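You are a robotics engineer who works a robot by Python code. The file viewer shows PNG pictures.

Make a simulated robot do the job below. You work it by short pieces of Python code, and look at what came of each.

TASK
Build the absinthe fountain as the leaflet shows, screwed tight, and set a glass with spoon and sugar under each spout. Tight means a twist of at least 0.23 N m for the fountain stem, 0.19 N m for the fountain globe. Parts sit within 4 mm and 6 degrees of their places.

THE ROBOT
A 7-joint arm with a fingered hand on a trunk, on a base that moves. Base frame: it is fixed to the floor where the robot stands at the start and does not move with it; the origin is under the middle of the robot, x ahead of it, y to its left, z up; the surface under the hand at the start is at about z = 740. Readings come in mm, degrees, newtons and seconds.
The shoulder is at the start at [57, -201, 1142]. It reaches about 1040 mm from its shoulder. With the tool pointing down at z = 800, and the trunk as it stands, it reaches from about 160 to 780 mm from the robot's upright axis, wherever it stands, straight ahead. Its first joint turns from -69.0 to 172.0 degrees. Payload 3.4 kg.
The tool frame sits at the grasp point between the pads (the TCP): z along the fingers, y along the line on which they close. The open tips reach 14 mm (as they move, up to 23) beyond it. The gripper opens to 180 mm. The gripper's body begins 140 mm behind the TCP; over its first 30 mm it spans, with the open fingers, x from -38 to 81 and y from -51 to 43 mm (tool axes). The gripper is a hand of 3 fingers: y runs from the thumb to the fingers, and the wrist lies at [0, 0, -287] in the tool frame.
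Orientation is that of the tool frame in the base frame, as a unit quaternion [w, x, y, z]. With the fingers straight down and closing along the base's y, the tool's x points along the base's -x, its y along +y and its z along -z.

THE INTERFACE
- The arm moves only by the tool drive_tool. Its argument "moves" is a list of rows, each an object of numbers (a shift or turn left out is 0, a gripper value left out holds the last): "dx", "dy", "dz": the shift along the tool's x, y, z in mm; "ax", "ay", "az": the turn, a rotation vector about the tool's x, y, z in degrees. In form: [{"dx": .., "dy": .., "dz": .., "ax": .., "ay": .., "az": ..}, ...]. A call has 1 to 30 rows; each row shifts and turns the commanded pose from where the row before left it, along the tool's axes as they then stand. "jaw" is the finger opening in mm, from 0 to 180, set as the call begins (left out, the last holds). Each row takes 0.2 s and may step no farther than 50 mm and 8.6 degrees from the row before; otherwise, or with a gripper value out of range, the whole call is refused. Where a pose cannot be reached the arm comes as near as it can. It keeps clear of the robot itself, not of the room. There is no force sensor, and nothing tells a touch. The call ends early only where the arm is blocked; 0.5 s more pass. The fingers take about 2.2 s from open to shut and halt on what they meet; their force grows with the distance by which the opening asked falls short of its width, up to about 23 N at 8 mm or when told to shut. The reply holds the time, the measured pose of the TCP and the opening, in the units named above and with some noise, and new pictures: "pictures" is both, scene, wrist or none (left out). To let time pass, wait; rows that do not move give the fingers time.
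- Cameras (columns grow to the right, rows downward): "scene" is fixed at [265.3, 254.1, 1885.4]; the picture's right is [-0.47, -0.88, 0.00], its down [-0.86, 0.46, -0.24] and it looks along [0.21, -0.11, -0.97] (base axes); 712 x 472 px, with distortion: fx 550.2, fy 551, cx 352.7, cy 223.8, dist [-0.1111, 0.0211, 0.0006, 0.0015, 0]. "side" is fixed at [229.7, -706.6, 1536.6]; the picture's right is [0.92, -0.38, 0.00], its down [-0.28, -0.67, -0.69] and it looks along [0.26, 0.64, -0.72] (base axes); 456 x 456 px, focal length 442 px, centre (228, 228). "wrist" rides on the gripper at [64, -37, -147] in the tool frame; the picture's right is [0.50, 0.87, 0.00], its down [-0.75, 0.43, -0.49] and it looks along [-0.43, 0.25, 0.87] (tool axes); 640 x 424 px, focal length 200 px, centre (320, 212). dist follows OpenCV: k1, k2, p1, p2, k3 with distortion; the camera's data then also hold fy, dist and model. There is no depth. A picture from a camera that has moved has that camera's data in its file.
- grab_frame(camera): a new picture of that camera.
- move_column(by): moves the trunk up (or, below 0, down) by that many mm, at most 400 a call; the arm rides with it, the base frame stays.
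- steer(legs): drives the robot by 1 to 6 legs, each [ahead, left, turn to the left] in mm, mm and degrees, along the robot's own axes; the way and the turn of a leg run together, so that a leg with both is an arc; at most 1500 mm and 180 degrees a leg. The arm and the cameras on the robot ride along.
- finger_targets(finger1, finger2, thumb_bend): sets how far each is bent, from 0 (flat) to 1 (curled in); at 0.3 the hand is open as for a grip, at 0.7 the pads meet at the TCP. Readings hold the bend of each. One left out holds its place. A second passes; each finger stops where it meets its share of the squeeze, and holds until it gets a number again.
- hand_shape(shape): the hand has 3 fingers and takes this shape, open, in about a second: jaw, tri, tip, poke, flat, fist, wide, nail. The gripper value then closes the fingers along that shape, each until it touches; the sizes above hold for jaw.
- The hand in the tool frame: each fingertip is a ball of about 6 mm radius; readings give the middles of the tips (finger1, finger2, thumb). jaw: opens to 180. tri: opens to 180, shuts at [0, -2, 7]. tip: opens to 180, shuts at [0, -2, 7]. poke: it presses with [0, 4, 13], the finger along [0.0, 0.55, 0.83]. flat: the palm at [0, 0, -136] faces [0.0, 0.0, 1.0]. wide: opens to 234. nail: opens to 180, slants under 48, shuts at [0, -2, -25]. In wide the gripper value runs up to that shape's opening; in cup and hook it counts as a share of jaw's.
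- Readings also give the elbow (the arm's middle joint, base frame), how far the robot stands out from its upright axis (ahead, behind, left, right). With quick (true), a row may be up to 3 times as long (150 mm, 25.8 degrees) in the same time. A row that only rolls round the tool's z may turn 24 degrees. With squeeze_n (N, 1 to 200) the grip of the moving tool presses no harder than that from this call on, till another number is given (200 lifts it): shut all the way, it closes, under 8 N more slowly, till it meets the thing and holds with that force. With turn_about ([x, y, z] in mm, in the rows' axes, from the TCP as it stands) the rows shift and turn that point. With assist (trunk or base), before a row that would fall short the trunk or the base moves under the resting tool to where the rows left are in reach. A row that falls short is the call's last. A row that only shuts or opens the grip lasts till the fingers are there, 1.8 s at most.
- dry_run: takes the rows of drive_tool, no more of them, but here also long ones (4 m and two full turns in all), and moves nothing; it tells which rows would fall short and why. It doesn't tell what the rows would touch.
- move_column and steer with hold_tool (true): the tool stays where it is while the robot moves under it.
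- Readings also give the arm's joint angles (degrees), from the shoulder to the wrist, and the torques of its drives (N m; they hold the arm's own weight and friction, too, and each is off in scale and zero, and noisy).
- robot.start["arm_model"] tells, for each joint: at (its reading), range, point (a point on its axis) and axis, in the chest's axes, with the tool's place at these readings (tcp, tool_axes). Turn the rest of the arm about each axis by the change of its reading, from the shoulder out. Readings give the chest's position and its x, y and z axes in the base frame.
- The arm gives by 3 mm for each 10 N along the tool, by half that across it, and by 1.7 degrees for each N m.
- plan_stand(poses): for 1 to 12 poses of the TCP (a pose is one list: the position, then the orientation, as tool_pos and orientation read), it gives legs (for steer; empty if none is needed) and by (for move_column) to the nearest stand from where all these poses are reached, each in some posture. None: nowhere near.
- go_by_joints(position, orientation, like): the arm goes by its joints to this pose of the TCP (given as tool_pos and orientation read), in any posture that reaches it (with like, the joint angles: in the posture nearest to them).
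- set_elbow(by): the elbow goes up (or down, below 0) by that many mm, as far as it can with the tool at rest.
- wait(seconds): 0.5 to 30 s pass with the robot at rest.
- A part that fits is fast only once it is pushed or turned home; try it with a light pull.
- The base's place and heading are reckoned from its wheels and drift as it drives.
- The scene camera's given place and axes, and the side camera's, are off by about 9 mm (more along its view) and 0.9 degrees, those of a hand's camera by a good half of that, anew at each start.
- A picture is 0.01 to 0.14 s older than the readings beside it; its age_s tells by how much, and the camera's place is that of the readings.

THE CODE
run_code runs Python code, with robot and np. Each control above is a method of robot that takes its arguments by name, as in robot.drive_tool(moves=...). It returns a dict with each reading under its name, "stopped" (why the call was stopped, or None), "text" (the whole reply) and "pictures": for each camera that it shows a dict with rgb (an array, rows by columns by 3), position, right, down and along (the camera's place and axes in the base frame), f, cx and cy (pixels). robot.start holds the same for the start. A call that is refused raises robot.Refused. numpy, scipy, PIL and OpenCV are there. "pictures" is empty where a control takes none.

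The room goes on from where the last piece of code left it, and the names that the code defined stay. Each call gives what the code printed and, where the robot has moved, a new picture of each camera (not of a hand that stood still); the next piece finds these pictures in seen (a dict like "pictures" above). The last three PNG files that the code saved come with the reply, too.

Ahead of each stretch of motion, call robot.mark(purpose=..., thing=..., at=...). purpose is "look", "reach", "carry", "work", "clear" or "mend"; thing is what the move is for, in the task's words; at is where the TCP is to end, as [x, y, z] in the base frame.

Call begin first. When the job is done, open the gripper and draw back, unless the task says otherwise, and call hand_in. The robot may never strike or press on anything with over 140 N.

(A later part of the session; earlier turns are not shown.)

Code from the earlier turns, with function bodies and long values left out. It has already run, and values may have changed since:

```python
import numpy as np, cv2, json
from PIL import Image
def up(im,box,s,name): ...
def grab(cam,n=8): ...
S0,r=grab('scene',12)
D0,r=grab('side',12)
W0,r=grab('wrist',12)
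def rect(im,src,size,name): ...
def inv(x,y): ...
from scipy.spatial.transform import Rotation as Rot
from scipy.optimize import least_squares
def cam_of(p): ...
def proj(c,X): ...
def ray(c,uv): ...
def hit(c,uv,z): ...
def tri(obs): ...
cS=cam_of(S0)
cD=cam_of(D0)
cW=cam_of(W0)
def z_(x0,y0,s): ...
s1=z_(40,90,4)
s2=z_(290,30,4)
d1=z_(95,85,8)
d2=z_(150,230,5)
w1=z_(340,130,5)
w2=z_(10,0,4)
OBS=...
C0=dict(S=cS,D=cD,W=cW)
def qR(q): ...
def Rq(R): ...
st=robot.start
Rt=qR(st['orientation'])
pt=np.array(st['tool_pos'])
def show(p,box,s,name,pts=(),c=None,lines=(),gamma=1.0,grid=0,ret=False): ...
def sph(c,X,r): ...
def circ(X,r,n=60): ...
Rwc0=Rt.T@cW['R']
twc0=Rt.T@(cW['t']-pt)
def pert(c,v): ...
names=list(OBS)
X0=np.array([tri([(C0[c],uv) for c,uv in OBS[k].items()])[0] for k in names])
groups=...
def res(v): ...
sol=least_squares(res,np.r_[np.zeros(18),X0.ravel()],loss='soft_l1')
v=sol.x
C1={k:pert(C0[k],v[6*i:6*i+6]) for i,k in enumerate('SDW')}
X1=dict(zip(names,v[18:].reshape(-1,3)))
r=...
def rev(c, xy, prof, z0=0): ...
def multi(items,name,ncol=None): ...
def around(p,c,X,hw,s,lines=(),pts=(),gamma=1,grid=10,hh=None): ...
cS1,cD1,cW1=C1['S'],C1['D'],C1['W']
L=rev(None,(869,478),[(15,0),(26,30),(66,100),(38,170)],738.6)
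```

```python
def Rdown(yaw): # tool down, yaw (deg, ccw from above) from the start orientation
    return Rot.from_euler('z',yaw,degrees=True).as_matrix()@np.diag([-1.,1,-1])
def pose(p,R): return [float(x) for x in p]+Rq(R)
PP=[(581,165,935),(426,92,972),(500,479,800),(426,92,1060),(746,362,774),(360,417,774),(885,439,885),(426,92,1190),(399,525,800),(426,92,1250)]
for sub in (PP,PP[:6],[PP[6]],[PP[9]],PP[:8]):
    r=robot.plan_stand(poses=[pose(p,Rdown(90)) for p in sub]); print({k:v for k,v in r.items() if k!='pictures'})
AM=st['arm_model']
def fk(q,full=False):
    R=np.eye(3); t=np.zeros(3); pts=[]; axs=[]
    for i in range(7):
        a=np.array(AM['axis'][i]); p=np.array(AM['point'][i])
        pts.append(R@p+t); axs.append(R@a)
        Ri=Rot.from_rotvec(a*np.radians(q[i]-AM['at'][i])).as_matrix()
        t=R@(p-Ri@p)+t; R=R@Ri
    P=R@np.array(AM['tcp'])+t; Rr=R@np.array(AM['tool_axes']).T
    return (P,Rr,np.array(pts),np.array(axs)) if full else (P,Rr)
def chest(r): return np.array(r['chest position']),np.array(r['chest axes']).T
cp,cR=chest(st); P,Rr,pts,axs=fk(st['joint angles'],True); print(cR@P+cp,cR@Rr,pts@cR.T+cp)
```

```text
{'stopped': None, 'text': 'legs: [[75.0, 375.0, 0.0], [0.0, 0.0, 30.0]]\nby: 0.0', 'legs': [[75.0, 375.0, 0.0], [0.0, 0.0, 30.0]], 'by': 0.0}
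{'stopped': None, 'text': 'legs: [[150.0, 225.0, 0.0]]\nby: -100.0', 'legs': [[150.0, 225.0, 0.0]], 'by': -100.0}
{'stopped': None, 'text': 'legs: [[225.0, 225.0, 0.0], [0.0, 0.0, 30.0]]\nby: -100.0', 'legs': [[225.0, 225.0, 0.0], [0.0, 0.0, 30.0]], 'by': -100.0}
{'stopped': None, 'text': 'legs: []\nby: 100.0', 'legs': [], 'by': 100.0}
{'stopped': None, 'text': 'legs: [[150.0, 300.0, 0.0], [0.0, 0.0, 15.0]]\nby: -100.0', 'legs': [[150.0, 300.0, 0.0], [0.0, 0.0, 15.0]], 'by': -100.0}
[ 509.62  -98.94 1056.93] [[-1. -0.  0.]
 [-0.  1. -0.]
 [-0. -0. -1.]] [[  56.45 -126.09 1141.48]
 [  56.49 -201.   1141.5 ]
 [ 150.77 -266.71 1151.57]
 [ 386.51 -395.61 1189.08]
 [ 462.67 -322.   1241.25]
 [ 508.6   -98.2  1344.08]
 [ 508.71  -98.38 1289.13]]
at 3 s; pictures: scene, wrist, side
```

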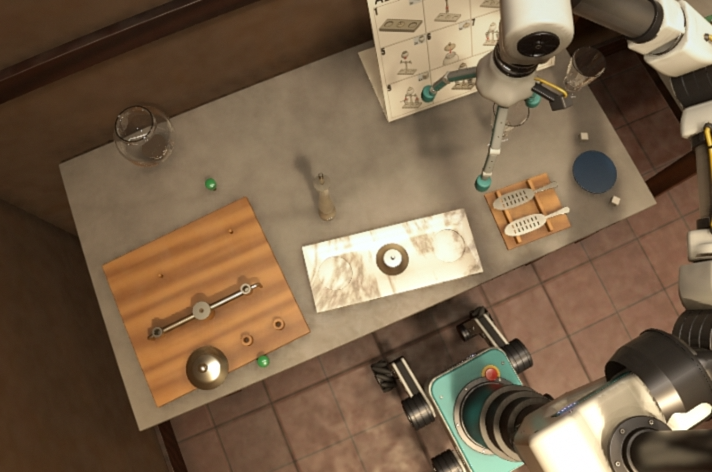

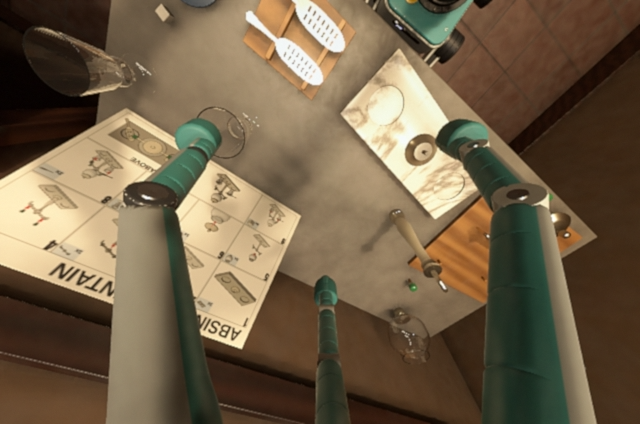

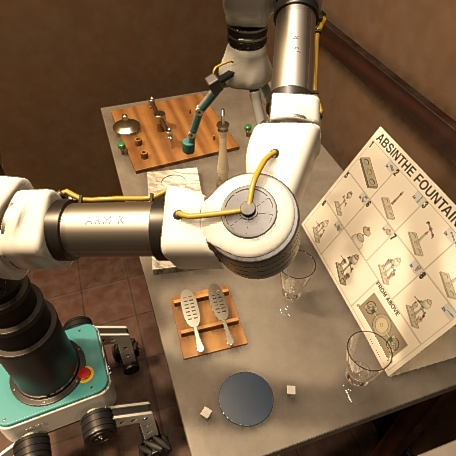

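```python
pt0=np.array([514.3,-103.0,1053.8])
s4=z_(400,40,6); d4=z_(160,40,8); w4=z_(120,90,3)
for nm,o in dict(top=[(cS1,s4(505,850)),(cD1,d4(226,812))],bot=[(cS1,s4(492,875)),(cD1,d4(226,885))],
                 j3=[(cS1,s4(525,806)),(cD1,d4(243,752))],j2=[(cS1,s4(573,672)),(cD1,d4(305,560))]).items():
    X,e=tri(o); print(nm,X,Rt.T@(X-pt0),e)
def cyl(c0,c1,r):
    c0=np.array(c0,float);c1=np.array(c1,float);a=(c1-c0)/np.linalg.norm(c1-c0); u=np.cross(a,[.1,.9,.2]);u/=np.linalg.norm(u);v=np.cross(a,u)
    t=np.linspace(0,2*np.pi,40); o=r*(np.outer(np.cos(t),u)+np.outer(np.sin(t),v)); return [c0+o,c1+o]
dirs=[np.array([np.cos(np.radians(a)),np.sin(np.radians(a)),0]) for a in (30,150,270)]
L=[]
for d in dirs: L+=cyl(pt0+Rt@(d*104+[0,0,-7]),pt0+Rt@(d*103+[0,0,13]),11)
multi([show(W0,(160,105,240,170),8,None,(),cW1,L,ret=True),show(W0,(420,105,500,170),8,None,(),cW1,L,ret=True)],'a.png')
multi([show(W0,(300,260,350,320),8,None,(),cW1,L,ret=True),show(D0,(170,125,210,165),10,None,(),cD1,L,ret=True),show(S0,(465,165,505,205),10,None,(),cS1,L,ret=True)],'b.png')
show(S0,(410,70,560,130),8,'c.png',(),cS1,L)
for uv in [(175,430),(183,465),(0,200),(70,235)]: print(uv,hit(cS1,np.array(uv),0))
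for z in (800,900,1000,1100): print(z,hit(cS1,np.array([0,200.]),z),hit(cS1,np.array([100,68.]),z))
```

```text
top [ 425.32  -48.62 1069.52] [ 88.98  54.38 -15.72] [-0.12 -0.33 -0.39  0.14]
bot [ 424.3   -49.19 1049.97] [90.   53.81  3.83] [-0.04 -0.12 -0.14  0.05]
j3 [ 429.5   -52.62 1087.3 ] [ 84.8   50.38 -33.5 ] [-0.07 -0.19 -0.22  0.08]
j2 [ 443.59  -61.37 1137.69] [ 70.71  41.63 -83.89] [-0.08 -0.24 -0.28  0.11]
(175, 430) [355.3  889.87   0.  ]
(183, 465) [242.19 911.5    0.  ]
(0, 200) [1407.   1185.12    0.  ]
(70, 235) [1147.42  977.92    0.  ]
800 [923.04 791.27 800.  ] [1115.89  479.9   800.  ]
900 [862.55 742.03 900.  ] [1037.58  459.43  900.  ]
1000 [ 802.05  692.8  1000.  ] [ 959.27  438.96 1000.  ]
1100 [ 741.56  643.57 1100.  ] [ 880.97  418.49 1100.  ]
at 3 s; pictures: a.png, b.png, c.png
```

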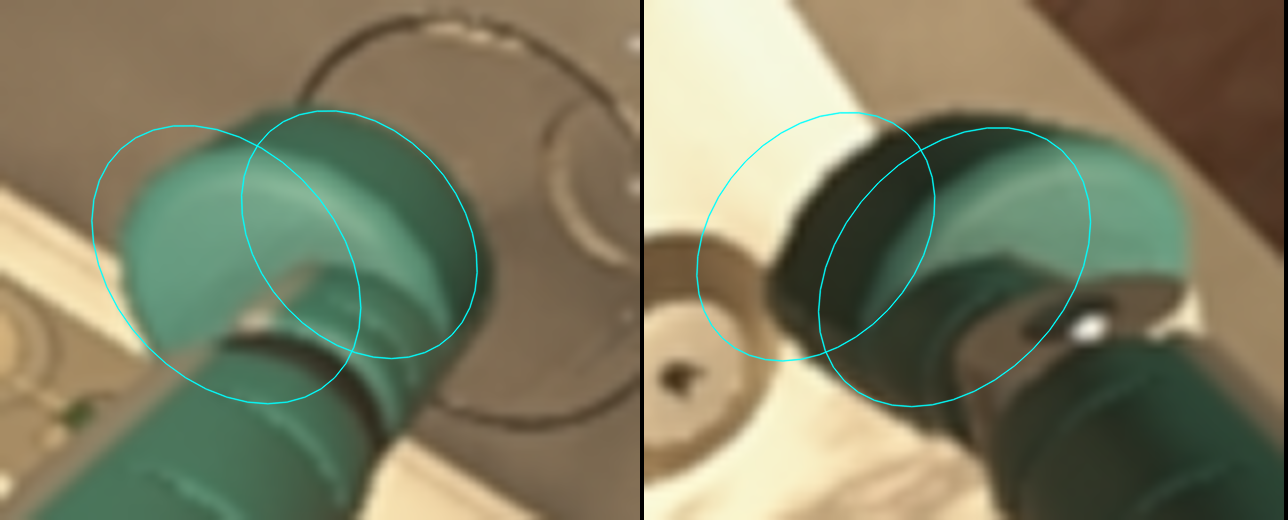

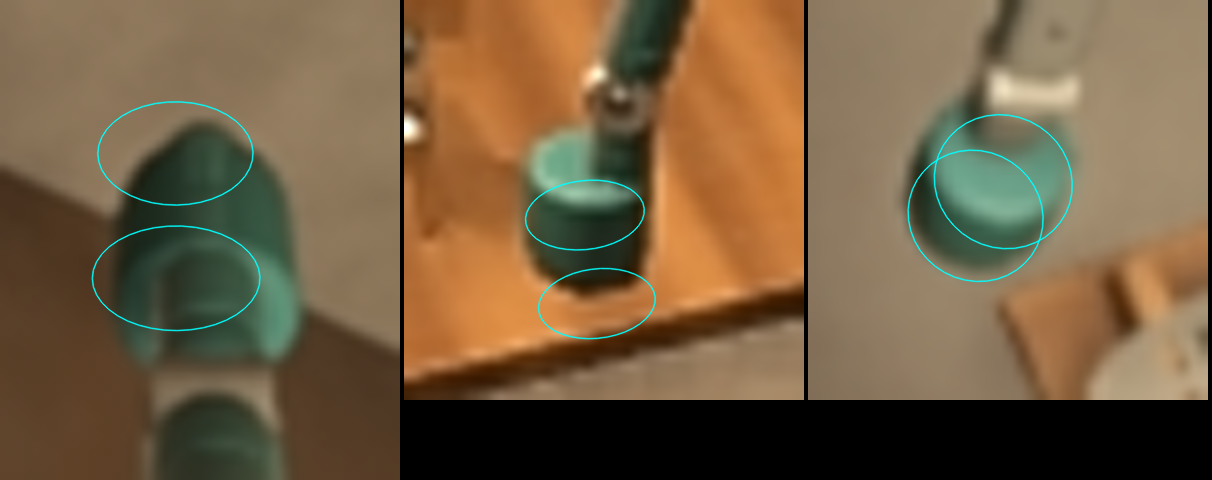

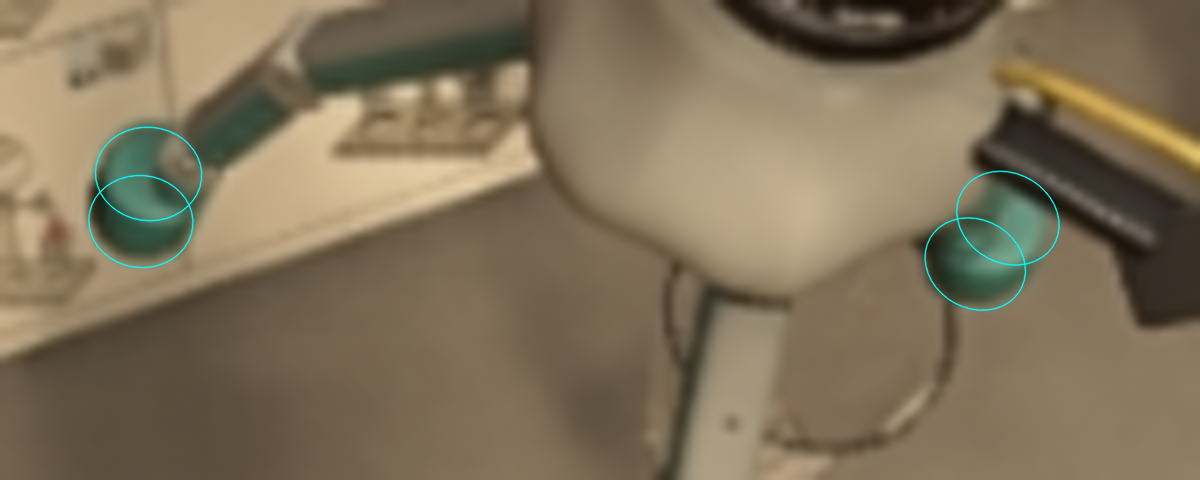

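```python
from scipy.spatial.transform import Slerp
CMD=dict(p=pt0.copy(),R=Rdown(0))
LOG=[]
def yaw_of(R): return np.degrees(np.arctan2(-R[1,0],-R[0,0]))
def make_rows(poses,p,R):
    rows=[]
    for q,Q in poses:
        d=R.T@(q-p); a=np.degrees(Rot.from_matrix(R.T@Q).as_rotvec())
        rows.append(dict(dx=float(d[0]),dy=float(d[1]),dz=float(d[2]),ax=float(a[0]),ay=float(a[1]),az=float(a[2]))); p,R=q,Q
    return rows
def path(wps,step=40,astep=8.3,rad=25,ease=True,p=None,R=None,nmin=1):
    """wps: list of (pos, rot) ; rot None = hold, number = roll about world z (ccw, deg), matrix = absolute"""
    p=CMD['p'] if p is None else p; R=CMD['R'] if R is None else R
    P=[p]; Q=[R]
    for q,r in wps:
        q=P[-1] if q is None else np.array(q,float)
        if r is None: rv=np.zeros(3)
        elif np.isscalar(r): rv=np.array([0,0,np.radians(r)])
        else: rv=Rot.from_matrix(r@Q[-1].T).as_rotvec()
        n=max(2,int(max(np.linalg.norm(q-P[-1])/1.,np.degrees(np.linalg.norm(rv))/.2)))
        p0,R0=P[-1],Q[-1]; ts=np.linspace(0,1,n+1)[1:]
        P+=list(p0+np.outer(ts,q-p0)); Q+=list(Rot.from_rotvec(np.outer(ts,rv)).as_matrix()@R0)
    P=np.array(P); Q=np.array(Q)
    if len(wps)>1 and rad>0:
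        k=int(rad); Ps=P.copy()
        for i in range(len(P)):
            w=min(k,i,len(P)-1-i); Ps[i]=P[i-w:i+w+1].mean(0)
        P=Ps
    dp=np.linalg.norm(np.diff(P,axis=0),axis=1); da=np.degrees(Rot.from_matrix(Q[1:]@Q[:-1].transpose(0,2,1)).magnitude())
    s=np.r_[0,np.cumsum(np.maximum(dp/step,da/astep))]; T=s[-1]
    if T<1e-6: return [(P[-1],Q[-1])]
    n=max(nmin,int(np.ceil(T+(1.0 if ease and T>1 else 0))))
    w=np.ones(n)
    if ease and n>=3: w[0]=w[-1]=.5
    u=np.cumsum(w)/w.sum()*T; out=[]
    for x in u:
        i=min(np.searchsorted(s,x-1e-9),len(s)-1); i=max(i,1); f=np.clip((x-s[i-1])/max(s[i]-s[i-1],1e-9),0,1)
        out.append((P[i-1]+f*(P[i]-P[i-1]),Rot.from_rotvec(f*Rot.from_matrix(Q[i]@Q[i-1].T).as_rotvec()).as_matrix()@Q[i-1]))
    out[-1]=(P[-1],Q[-1]); return out
def report(r):
    R=qR(r['orientation']); e=np.array(r['tool_pos'])-CMD['p']; a=np.degrees(Rot.from_matrix(R@CMD['R'].T).as_rotvec())
    print('t',r['clock'],'pos',r['tool_pos'],'err',e,'rot',a,'gap',r['finger_gap'],'stop',r['stopped']); print('   q',r['joint angles'],'tau',r['joint torques'])
def drive(poses,quiet=False,**kw):
    global last
    for i in range(0,len(poses),30):
        ch=poses[i:i+30]
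        r=robot.drive_tool(moves=make_rows(ch,CMD['p'],CMD['R']),**kw)
        CMD['p'],CMD['R']=ch[-1][0].copy(),ch[-1][1].copy(); last=r; LOG.append((dict(CMD),{k:v for k,v in r.items() if k!='pictures'}))
        if not quiet or r['stopped']: report(r)
        if r['stopped']: print(r['text']); break
    return r
def go(wps,step=40,astep=8.3,rad=25,ease=True,nmin=1,**kw): return drive(path(wps,step,astep,rad,ease,nmin=nmin),**kw)
def dry(poses):
    r=robot.dry_run(moves=make_rows(poses,CMD['p'],CMD['R'])); print(r['text']); return r
def mark(purpose,thing,at): robot.mark(purpose=purpose,thing=thing,at=[float(x) for x in at])
VIEW={}
def snap(name,n=6):
    VIEW[name]=dict(W=grab('wrist',n)[0],S=grab('scene',n)[0],D=grab('side',n)[0],r={k:v for k,v in last.items() if k!='pictures'},cmd=dict(CMD))
    return VIEW[name]
VIEW['0']=dict(W=W0,S=S0,D=D0,r={k:v for k,v in st.items() if k!='pictures'},cmd=dict(CMD))
ps=path([((581.5,165.1,1025),235)]); print(len(ps)); d=dry(ps)
```

```text
30
every row is in reach
fingertips at the last pose, as now bent (base frame): [[668.0, 207.0, 1019.0], [572.0, 71.0, 1019.0], [502.0, 221.0, 1019.0]]
at 3 s; pictures: scene, wrist, side
```

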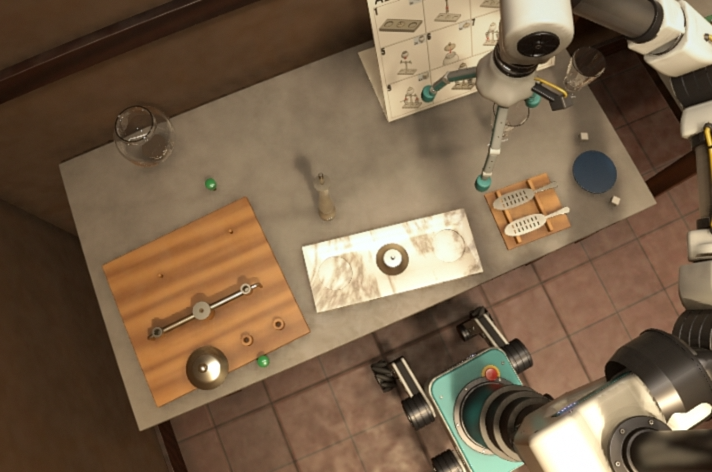

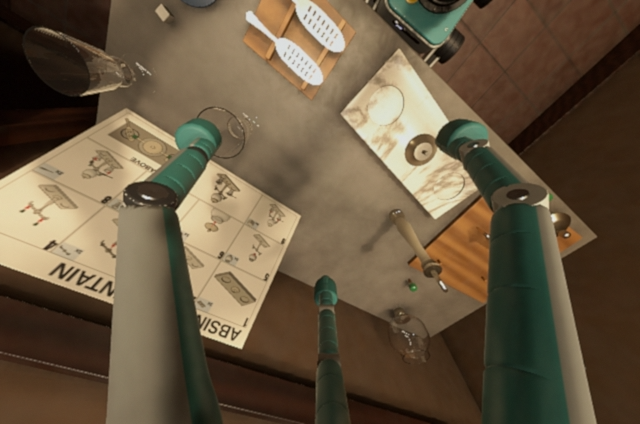

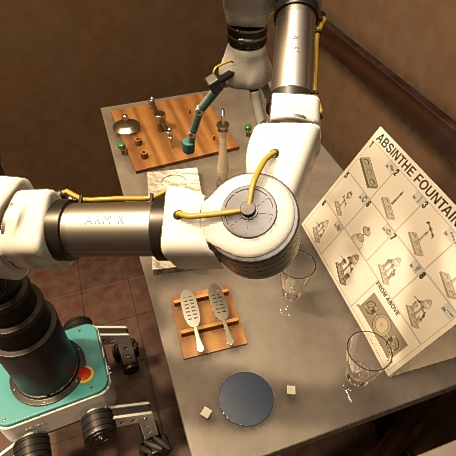

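```python
mark('reach','fountain stem',(581.5,165.1,1025))
r=drive(ps,jaw=80); print(r['text']); V=snap('1')
Image.fromarray(cv2.resize(V['W']['rgb'],None,fx=2.4,fy=2.4,interpolation=cv2.INTER_CUBIC)).save('a.png')
```

```text
t 9.7 pos [579.4, 166.0, 1025.3] err [-2.1  0.9  0.3] rot [ 0.15 -0.05 -0.13] gap 79.6 stop None
   q [109.0, -3.2, -81.4, 54.7, -84.7, 103.2, -85.4] tau [20.57, 2.73, 6.78, -1.22, 0.96, 0.11, 0.07]
clock: 9.7
tool_pos: [579.4, 166.0, 1025.3]
orientation: [-0.001, 0.888, 0.461, 0.001]
finger_gap: 79.6
shape: jaw
bend: [0.52, 0.52, 0.52]
fingertips: [[40.1, 22.4, 6.8], [-40.0, 22.5, 7.6], [0.1, -45.8, 7.1]]
joint angles: [109.0, -3.2, -81.4, 54.7, -84.7, 103.2, -85.4]
joint torques: [20.57, 2.73, 6.78, -1.22, 0.96, 0.11, 0.07]
elbow: [429.3, -150.9, 1230.5]
joints allow a turn about the tool's z of: [260.0, -80.0]
trunk travel left (down, up): [-250.0, 292.0]
robot x, y, heading: [-0.5, 2.4, 0.0]
stands out: [688.0, 255.0, 265.0, 264.0]
chest position: [40.2, -1.5, 1148.3]
chest axes: [[0.9924, 0.0002, -0.1229], [0.0, 1.0, 0.0012], [0.1229, -0.0012, 0.9924]]
at 10 s; pictures: scene, wrist, side, a.png
```

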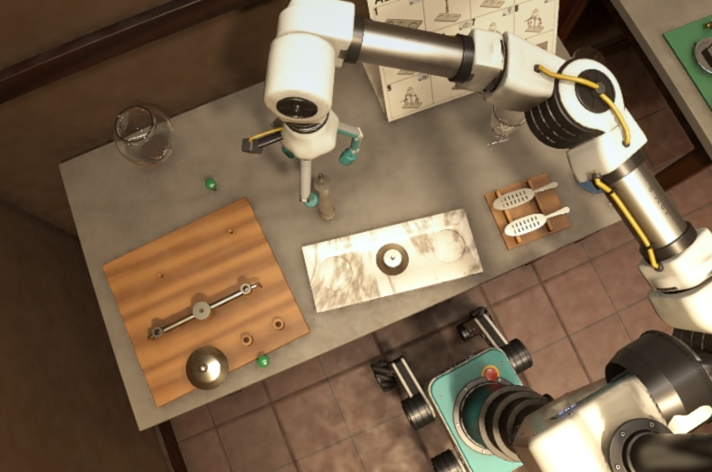

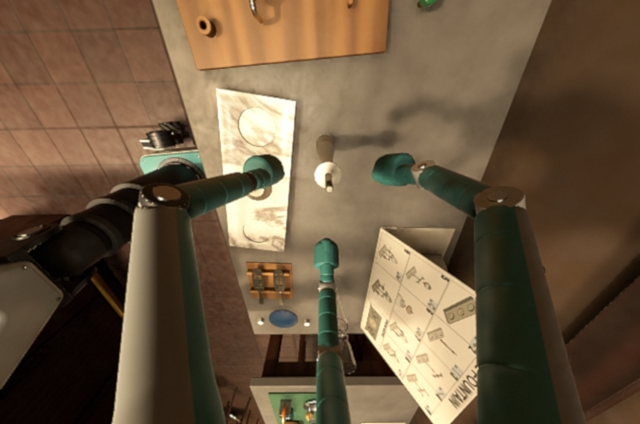

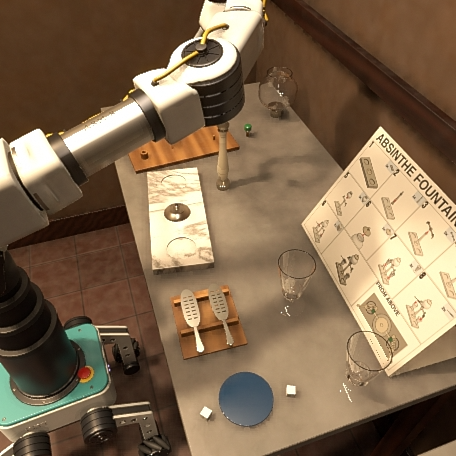

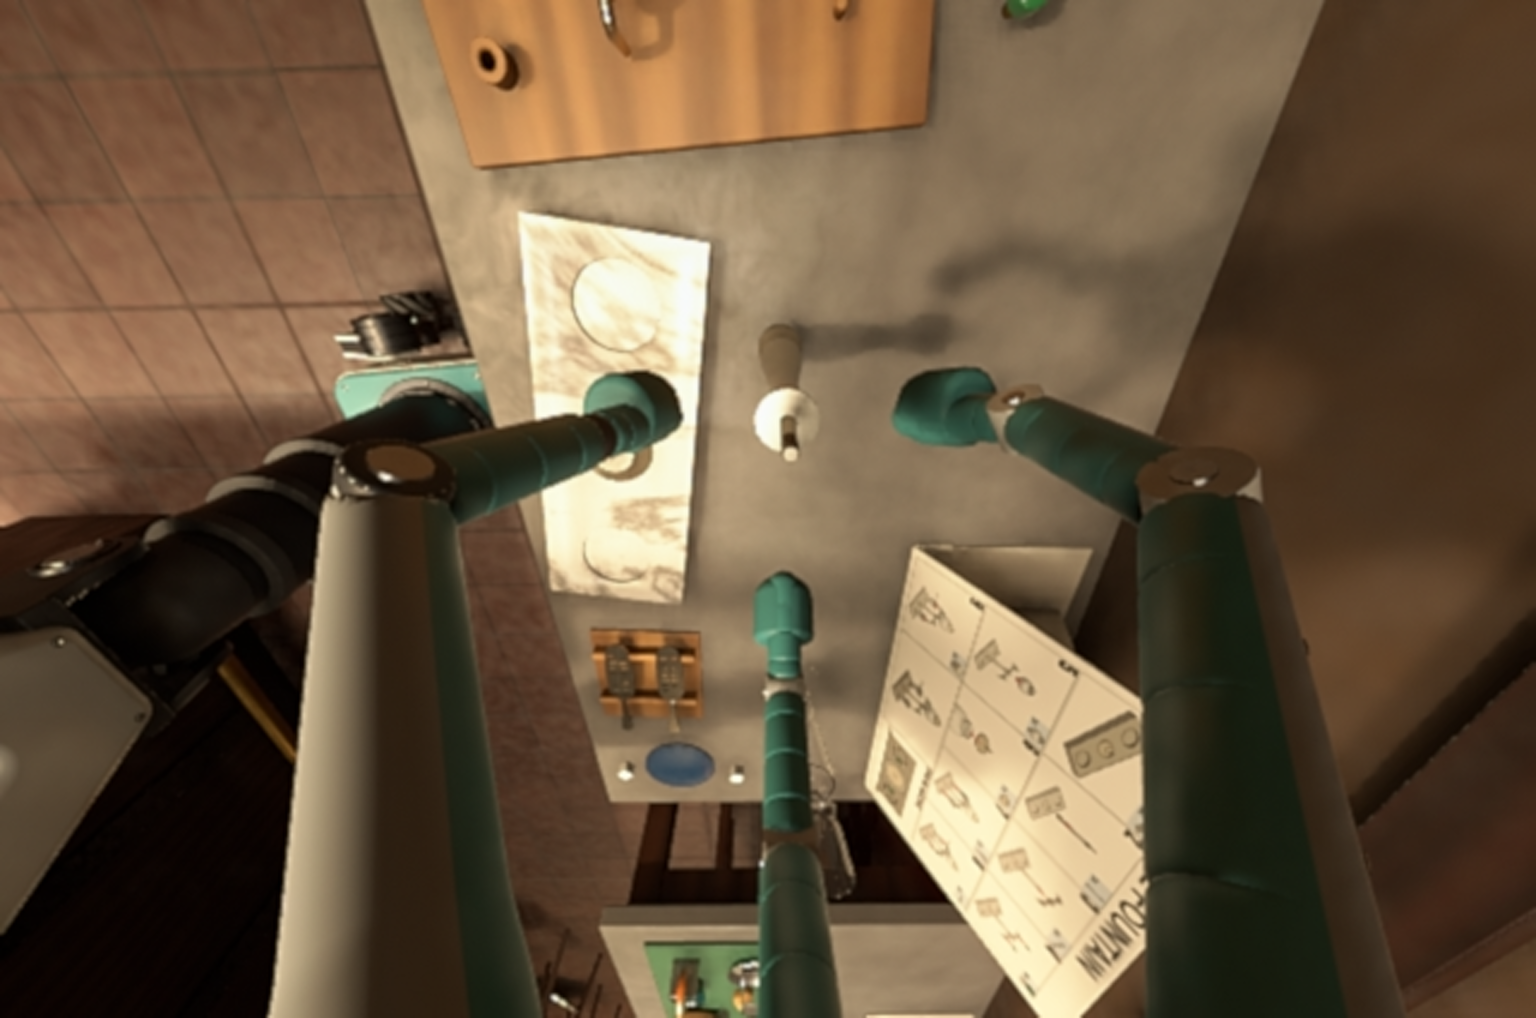

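```python
Rwc=np.array([[.5,-.7535,-.4268],[.866,.4350,.2464],[0,-.4929,.8701]]); 
# nominal mount from axes: exact construction
_t=np.radians(29.5); _r=np.array([.5,np.sqrt(3)/2,0]); _in=np.array([-np.sqrt(3)/2,.5,0])
Rwc=np.array([_r,_in*np.cos(_t)-np.array([0,0,1.])*np.sin(_t),_in*np.sin(_t)+np.array([0,0,1.])*np.cos(_t)]).T
twc=np.array([64,-37,-147.])
def tool_from_cam(p):
    c=cam_of(p); R=c['R']@Rwc.T; return c['t']-R@twc,R
for k in '01':
    V=VIEW[k]; p,R=tool_from_cam(V['W']); print(p,V['r']['tool_pos'],V['cmd']['p'],np.degrees(Rot.from_matrix(R@V['cmd']['R'].T).as_rotvec()),np.degrees(Rot.from_matrix(qR(V['r']['orientation'])@V['cmd']['R'].T).as_rotvec()))
V=VIEW['1']
show(V['D'],(135,160,255,285),10,'a.png',grid=10)
show(V['D'],(235,55,315,145),10,'b.png',grid=10,gamma=.8)
show(V['W'],(300,120,355,205),12,'c.png',grid=10)
```

```text
[ 514.41 -102.74 1053.64] [513.6, -104.5, 1054.1] [ 514.3 -103.  1053.8] [0.1  0.11 0.  ] [0. 0. 0.]
[ 580.71  163.94 1025.96] [579.4, 166.0, 1025.3] [ 581.5  165.1 1025. ] [ 0.11 -0.04 -0.14] [ 0.15 -0.05 -0.13]
at 10 s; pictures: a.png, b.png, c.png
```

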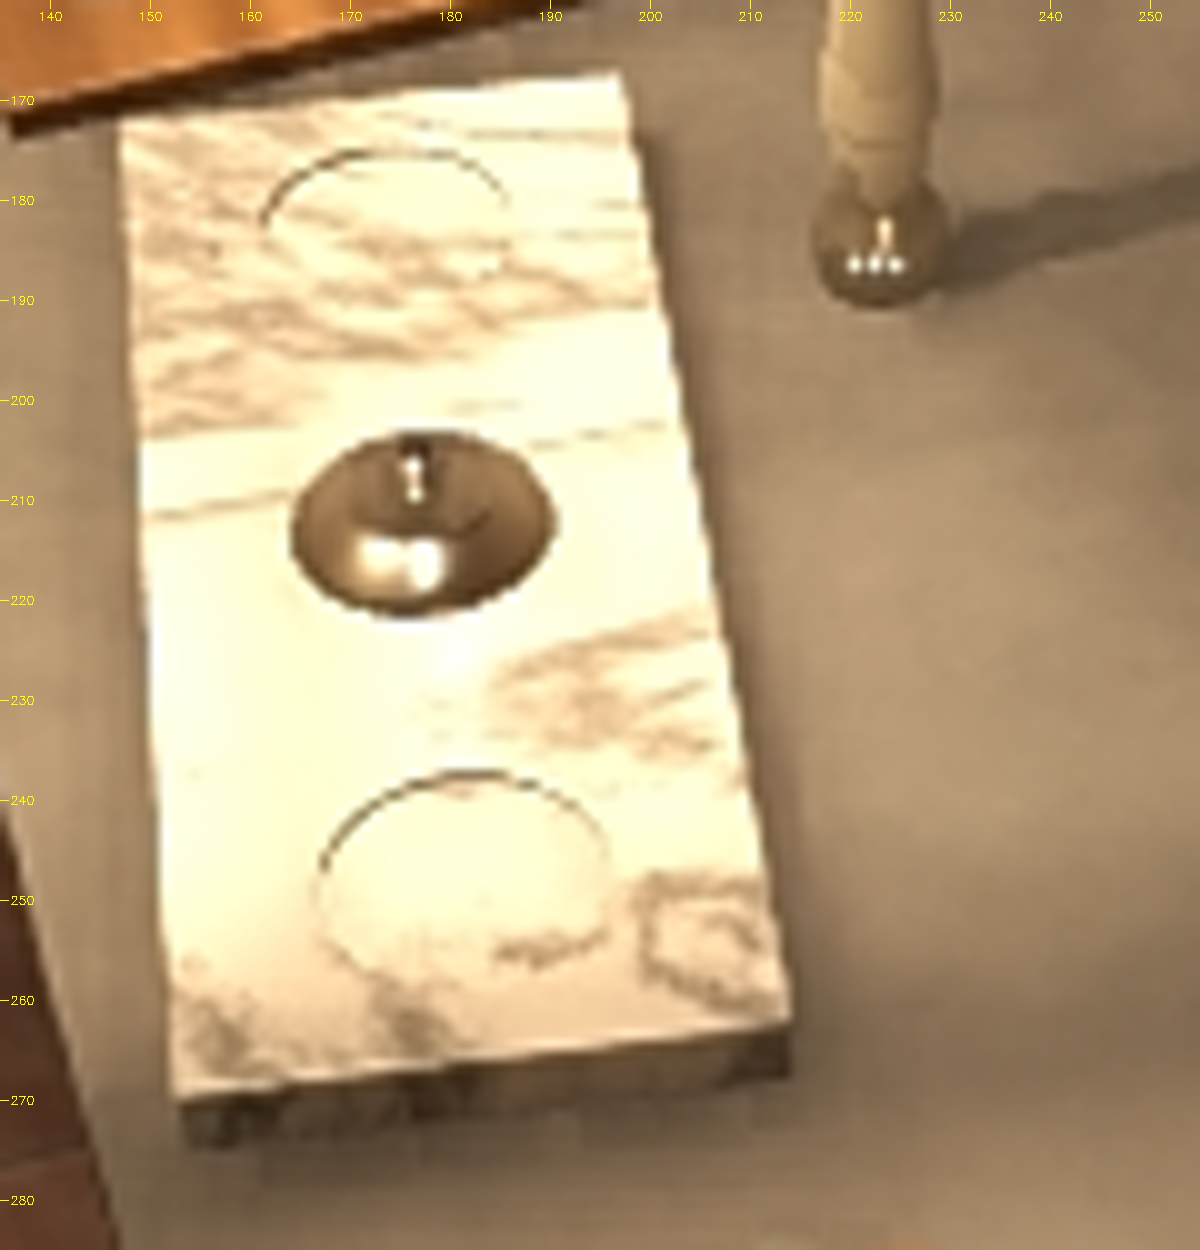

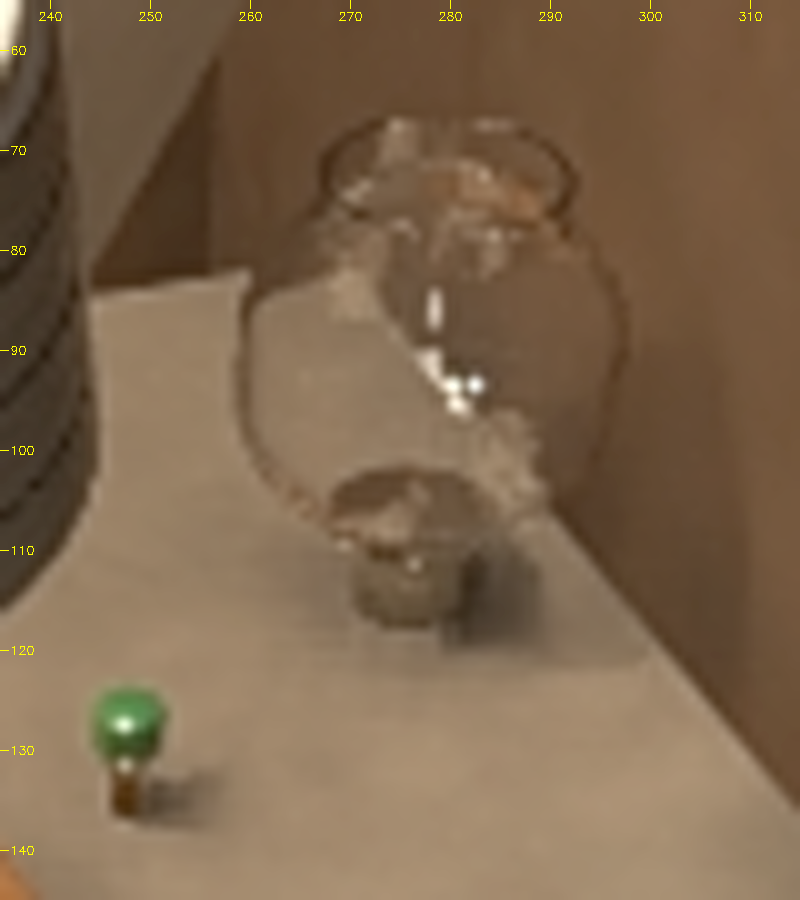

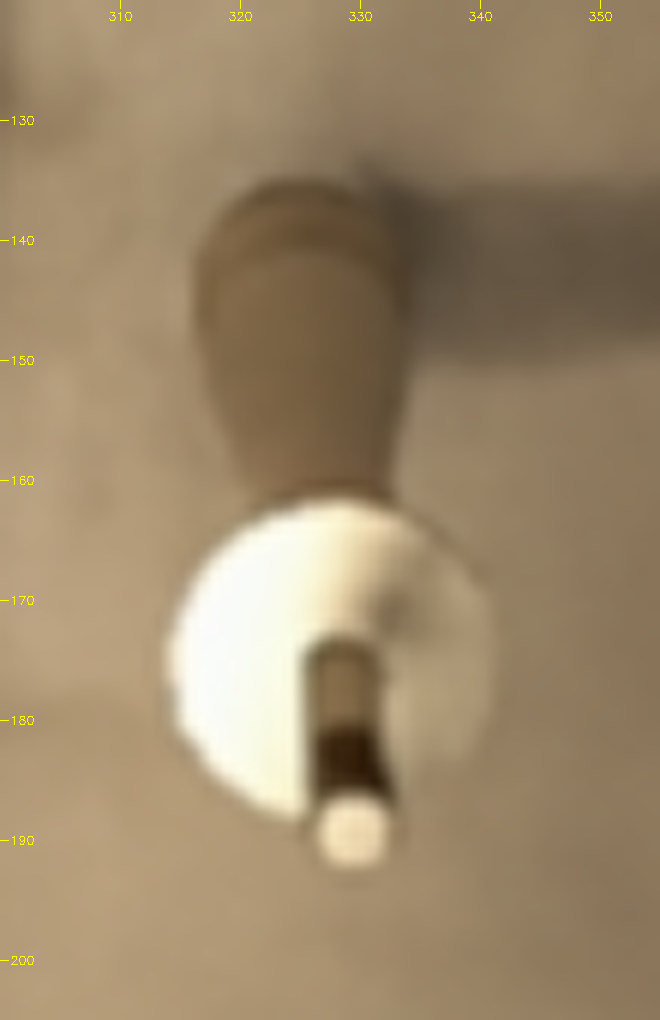

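```python
from scipy.ndimage import map_coordinates, gaussian_filter
def rect_from(pts):
    NL,NR,FR,FL=[np.array(p[:2]) for p in pts]; c=(NL+NR+FR+FL)/4; u=(FL+FR-NL-NR)/2; w=(NL+FL-NR-FR)/2
    return np.array([c[0],c[1],np.degrees(np.arctan2(-w[0],w[1])),np.linalg.norm(u),np.linalg.norm(w),pts[0][2]])
def rect_pts(v):
    a=np.radians(v[2]); u=np.array([np.cos(a),np.sin(a),0])*v[3]/2; w=np.array([-np.sin(a),np.cos(a),0])*v[4]/2; c=np.array([v[0],v[1],v[5]])
    return np.array([c-u+w,c-u-w,c+u-w,c+u+w]) # NL NR FR FL
PAR=dict(S=v[0:6].copy(),D=v[6:12].copy(),W=np.zeros(6))
PAR['mar']=rect_from([X1['marFL']+X1['marNR']-X1['marFR'],X1['marNR'],X1['marFR'],X1['marFL']])
PAR['brd']=rect_from([X1['brd'+k] for k in('NL','NR','FR','FL')]); PAR['rack']=rect_from([X1['rack'+k] for k in('NL','NR','FR','FL')])
NR=np.array([267.6,-497.2,738.6]); PAR['tab']=rect_from([X1['tabNL'],NR,NR+X1['tabFL']-X1['tabNL'],X1['tabFL']])
PAR['W']=np.r_[Rt.T@v[12:15],v[15:18]]
for k in('mar','brd','rack','tab'): print(k,PAR[k])
def nominal_tool(V):
    p,R=tool_from_cam(V['W']); p=(p+np.array(V['r']['tool_pos']))/2
    return p,R
def stand_T(P,s):
    b=P.get('stand%s'%s,np.zeros(3)); c=STANDC.get(s,np.zeros(3))
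    R=Rot.from_euler('z',b[2],degrees=True).as_matrix(); return R,c-R@c+np.array([b[0],b[1],0])
STANDC={}; STAND=0
def tool_pose(P,name):
    V=VIEW[name]
    if 'nom' not in V: V['nom']=nominal_tool(V)
    p,R=V['nom']; d=P.get('v'+name,np.zeros(6)); Rs,ts=stand_T(P,V.get('stand',0))
    return Rs@(p+d[:3])+ts,Rs@Rot.from_rotvec(np.radians(d[3:])).as_matrix()@R
def wcam(P,p,R):
    c=dict(cW); c['t']=p+R@(twc+P['W'][:3]); c['R']=R@Rwc@Rot.from_rotvec(np.radians(P['W'][3:])).as_matrix(); return c
def CAM(P,key):
    if key[0]=='S': return pert(cS,P['S'])
    if key[0]=='D': return pert(cD,P['D'])
    return wcam(P,*tool_pose(P,key[1:]))
def IMG(key): return VIEW[key[1:]][key[0]]
def samp(im,uv): return np.stack([map_coordinates(im[...,k],[uv[...,1]-.5,uv[...,0]-.5],order=3,mode='nearest',prefilter=False) for k in range(3)],-1)
def edge_search(im,uv,n,k,pol=0):
    ts=np.arange(-k-1,k+1.01,.1); pr=samp(im,uv[:,None,:]+ts[None,:,None]*n[:,None,:])
    g=(pr[:,10:]-pr[:,:-10]); tg=ts[5:-5]
    m=np.linalg.norm(g,axis=2) if pol==0 else np.maximum(pol*g.mean(2),0)*1.7
    i=m.argmax(1); ok=(i>2)&(i<len(tg)-3); return tg[i],m.max(1)*ok
def undist(c,uv):
    y=np.array([ray(c,u) for u in uv])@c['R']; return y[:,:2]/y[:,2:]
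EDG={}
def meas_edges(key,rects=('mar','brd','rack','tab'),k=2.5,skip=()):
    c=CAM(PAR,key); im=IMG(key)['f32']; H,W=im.shape[:2]; out=[]
    for rn in rects:
        Q=rect_pts(PAR[rn])
        for e in range(4):
            EDG.pop((key,rn,e),None)
            if (rn,e) in skip: continue
            A,B=Q[e],Q[(e+1)%4]; t=np.linspace(.03,.97,300); X=A+np.outer(t,B-A)
            Y=(X-c['t'])@c['R']; ok=(Y[:,2]>30)&(np.abs(Y[:,0]/Y[:,2])<1.7)&(np.abs(Y[:,1]/Y[:,2])<1.2); X=X[ok]
            if key[0]=='S': X=X[np.linalg.norm(Y[ok][:,:2]/Y[ok][:,2:],axis=1)<.9]
            if len(X)<5: continue
            uv=proj(c,X); d=proj(c,X+(B-A)*1e-3)-uv; d/=np.linalg.norm(d,axis=1)[:,None]; n=np.stack([-d[:,1],d[:,0]],1)
            if np.mean(np.sum((proj(c,X+(X-Q.mean(0))*1e-3)-uv)*n,1))<0: n=-n
            ok=(uv[:,0]>5)&(uv[:,0]<W-5)&(uv[:,1]>5)&(uv[:,1]<H-5); uv,n=uv[ok],n[ok]
            if len(uv)<5: continue
            s=np.r_[0,np.cumsum(np.linalg.norm(np.diff(uv,axis=0),axis=1))]; _,idx=np.unique((s/1.3).astype(int),return_index=True); uv,n,s=uv[idx],n[idx],s[idx]
            o,m=edge_search(im,uv,n,k,pol=-1 if rn in('mar','tab') else 0); g=m>14
            if g.sum()<12: continue
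            best=None; rng=np.random.default_rng(0); I=np.where(g)[0]
            for _ in range(200):
                i,j=rng.choice(I,2,replace=False)
                if abs(s[i]-s[j])<8: continue
                sl=(o[j]-o[i])/(s[j]-s[i])
                if abs(sl)>.04: continue
                inl=g&(np.abs(o-o[i]-sl*(s-s[i]))<.25)
                if best is None or inl.sum()>best.sum(): best=inl
            if best is None or best.sum()<14 or best.sum()<.45*g.sum(): continue
            f=np.polyfit(s[best],o[best],1); I=np.where(best)[0]; ii=[I[int(len(I)*.12)],I[int(len(I)*.88)]]
            P2=uv[ii]+n[ii]*np.polyval(f,s[ii])[:,None]
            EDG[(key,rn,e)]=dict(uv=P2,xy=undist(c,P2),n=int(best.sum()),pts=uv[best]+n[best]*o[best][:,None])
def draw_edges(key,name,s=2):
    o=cv2.resize(IMG(key)['rgb'],None,fx=s,fy=s,interpolation=cv2.INTER_CUBIC)
    for (k,rn,e),E in EDG.items():
        if k==key:
            for p in E['pts']: cv2.circle(o,(int(p[0]*s),int(p[1]*s)),1,(0,255,255),-1)
            p=E['uv'].mean(0); cv2.putText(o,'%s%d'%(rn,e),(int(p[0]*s),int(p[1]*s)),0,.5,(255,0,255),1)
    Image.fromarray(o).save(name)
PTS={} # name -> {key: uv}
for k,o in OBS.items():
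    if k in('sug1','sug2','tapF','tapN','lidknob','stemtop','stemcollar','hub','leafL','leafR'):
        PTS[k]={c+'0':uv for c,uv in o.items()}; PAR[k]=X1[k].copy()
del PTS['tapF']['D0']; PTS['tapF']['D1']=np.array([247.8,127.5])
PTS['stemtop']['W1']=np.array([329.5,189.2]); PTS['stemcollar']['W1']=np.array([327.9,175.0])
PTS['stemtop']['W0']=w1(529,799); PTS['stemtop']['D0']=d1(1021,192)
w5=z_(0,0,2.4); PTS['leafL']['W1']=w5(915,547); PTS['leafR']['W1']=w5(865,783)
PTS['sug1']['W1']=w5(736.5,773); PTS['sug2']['W1']=w5(626,772)
PRI=dict(S=[6,6,9,.7,.7,.7],D=[6,6,9,.7,.7,.7],W=[4,4,4,.45,.45,.45])
EXTRA=[]
def solve(free=None,verbose=True):
    keys=sorted({k for k,_,_ in EDG}|{k for o in PTS.values() for k in o})
    for k in keys:
        if k[0]=='W': PAR.setdefault('v'+k[1:],np.zeros(6)); PRI.setdefault('v'+k[1:],[.6,.6,.4,.06,.06,.06])
    for k,rn,e in EDG: PAR.setdefault('b'+k[0]+rn,np.zeros(1)); PRI['b'+k[0]+rn]=[.25]
    names=list(PAR) if free is None else [n for n in free if n in PAR]; sl=np.cumsum([0]+[len(PAR[n]) for n in names])
    def unpack(x):
        P=dict(PAR); P.update({n:x[a:b] for n,a,b in zip(names,sl[:-1],sl[1:])}); return P
    def res(x,lab=None):
        P=unpack(x); C={k:CAM(P,k) for k in keys}; r=[]; RP={rn:rect_pts(P[rn]) for rn in {a[1] for a in EDG}}
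        for n,s in PRI.items():
            if n in P: r.append(P[n]/np.array(s)); lab is not None and lab.append(n)
        for (k,rn,e),E in EDG.items():
            c=C[k]; Q=(RP[rn]-c['t'])@c['R']; l=np.cross(Q[e],Q[(e+1)%4]); l/=np.hypot(l[0],l[1])
            if l@Q.mean(0)>0: l=-l
            r.append(((E['xy']@l[:2]+l[2])*c['fx']-P['b'+k[0]+rn])/(.2 if E['n']>30 else .3)); lab is not None and lab.append((k,rn,e))
        for n,o in PTS.items():
            for k,uv in o.items(): r.append((proj(C[k],P[n])[0]-uv)/(.6 if n.startswith(('sug','leaf')) else .35)); lab is not None and lab.append((k,n))
        for i,f in enumerate(EXTRA): r.append(np.atleast_1d(f(P))); lab is not None and lab.append('extra%d'%i)
        return r if lab is not None else np.concatenate(r)
    s=least_squares(res,np.concatenate([PAR[n] for n in names]),loss='soft_l1',f_scale=1.5,x_scale='jac',max_nfev=30)
    PAR.update({k:a.copy() for k,a in unpack(s.x).items()}); cov=np.linalg.pinv(s.jac.T@s.jac); sd=np.sqrt(np.diag(cov)); SD={n:sd[a:b] for n,a,b in zip(names,sl[:-1],sl[1:])}
    lab=[]; r=res(s.x,lab)
    if verbose:
        print('rms',np.sqrt(np.mean(np.concatenate(r)**2)))
        for l,x in zip(lab,r):
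            if np.abs(x).max()>2.5: print('  big',l,x)
    return SD
EXTRA.append(lambda P:(P['stemtop'][:2]-P['stemcollar'][:2])/.2)
EXTRA.append(lambda P:(P['tab'][5]-740)/5)
SD=solve(['W','v1'] ,verbose=False) if False else None
PAR['W'][:3]+=np.array([-2.5,-3.5,0])
for key in('S1','D1','W0','W1'): meas_edges(key,k=4 if key[0]=='W' else 2)
draw_edges('W1','a.png');draw_edges('S1','b.png');draw_edges('D1','c.png')
```

```text
mar [425.96  92.33 -13.63 139.84 352.35 762.39]
brd [534.69 478.88  -0.57 321.06 341.97 752.12]
rack [ 386.47 -221.37   -7.47  128.82  150.07  746.23]
tab [ 619.61   83.56   -3.95  622.43 1208.54  738.61]
at 10 s; pictures: a.png, b.png, c.png
```

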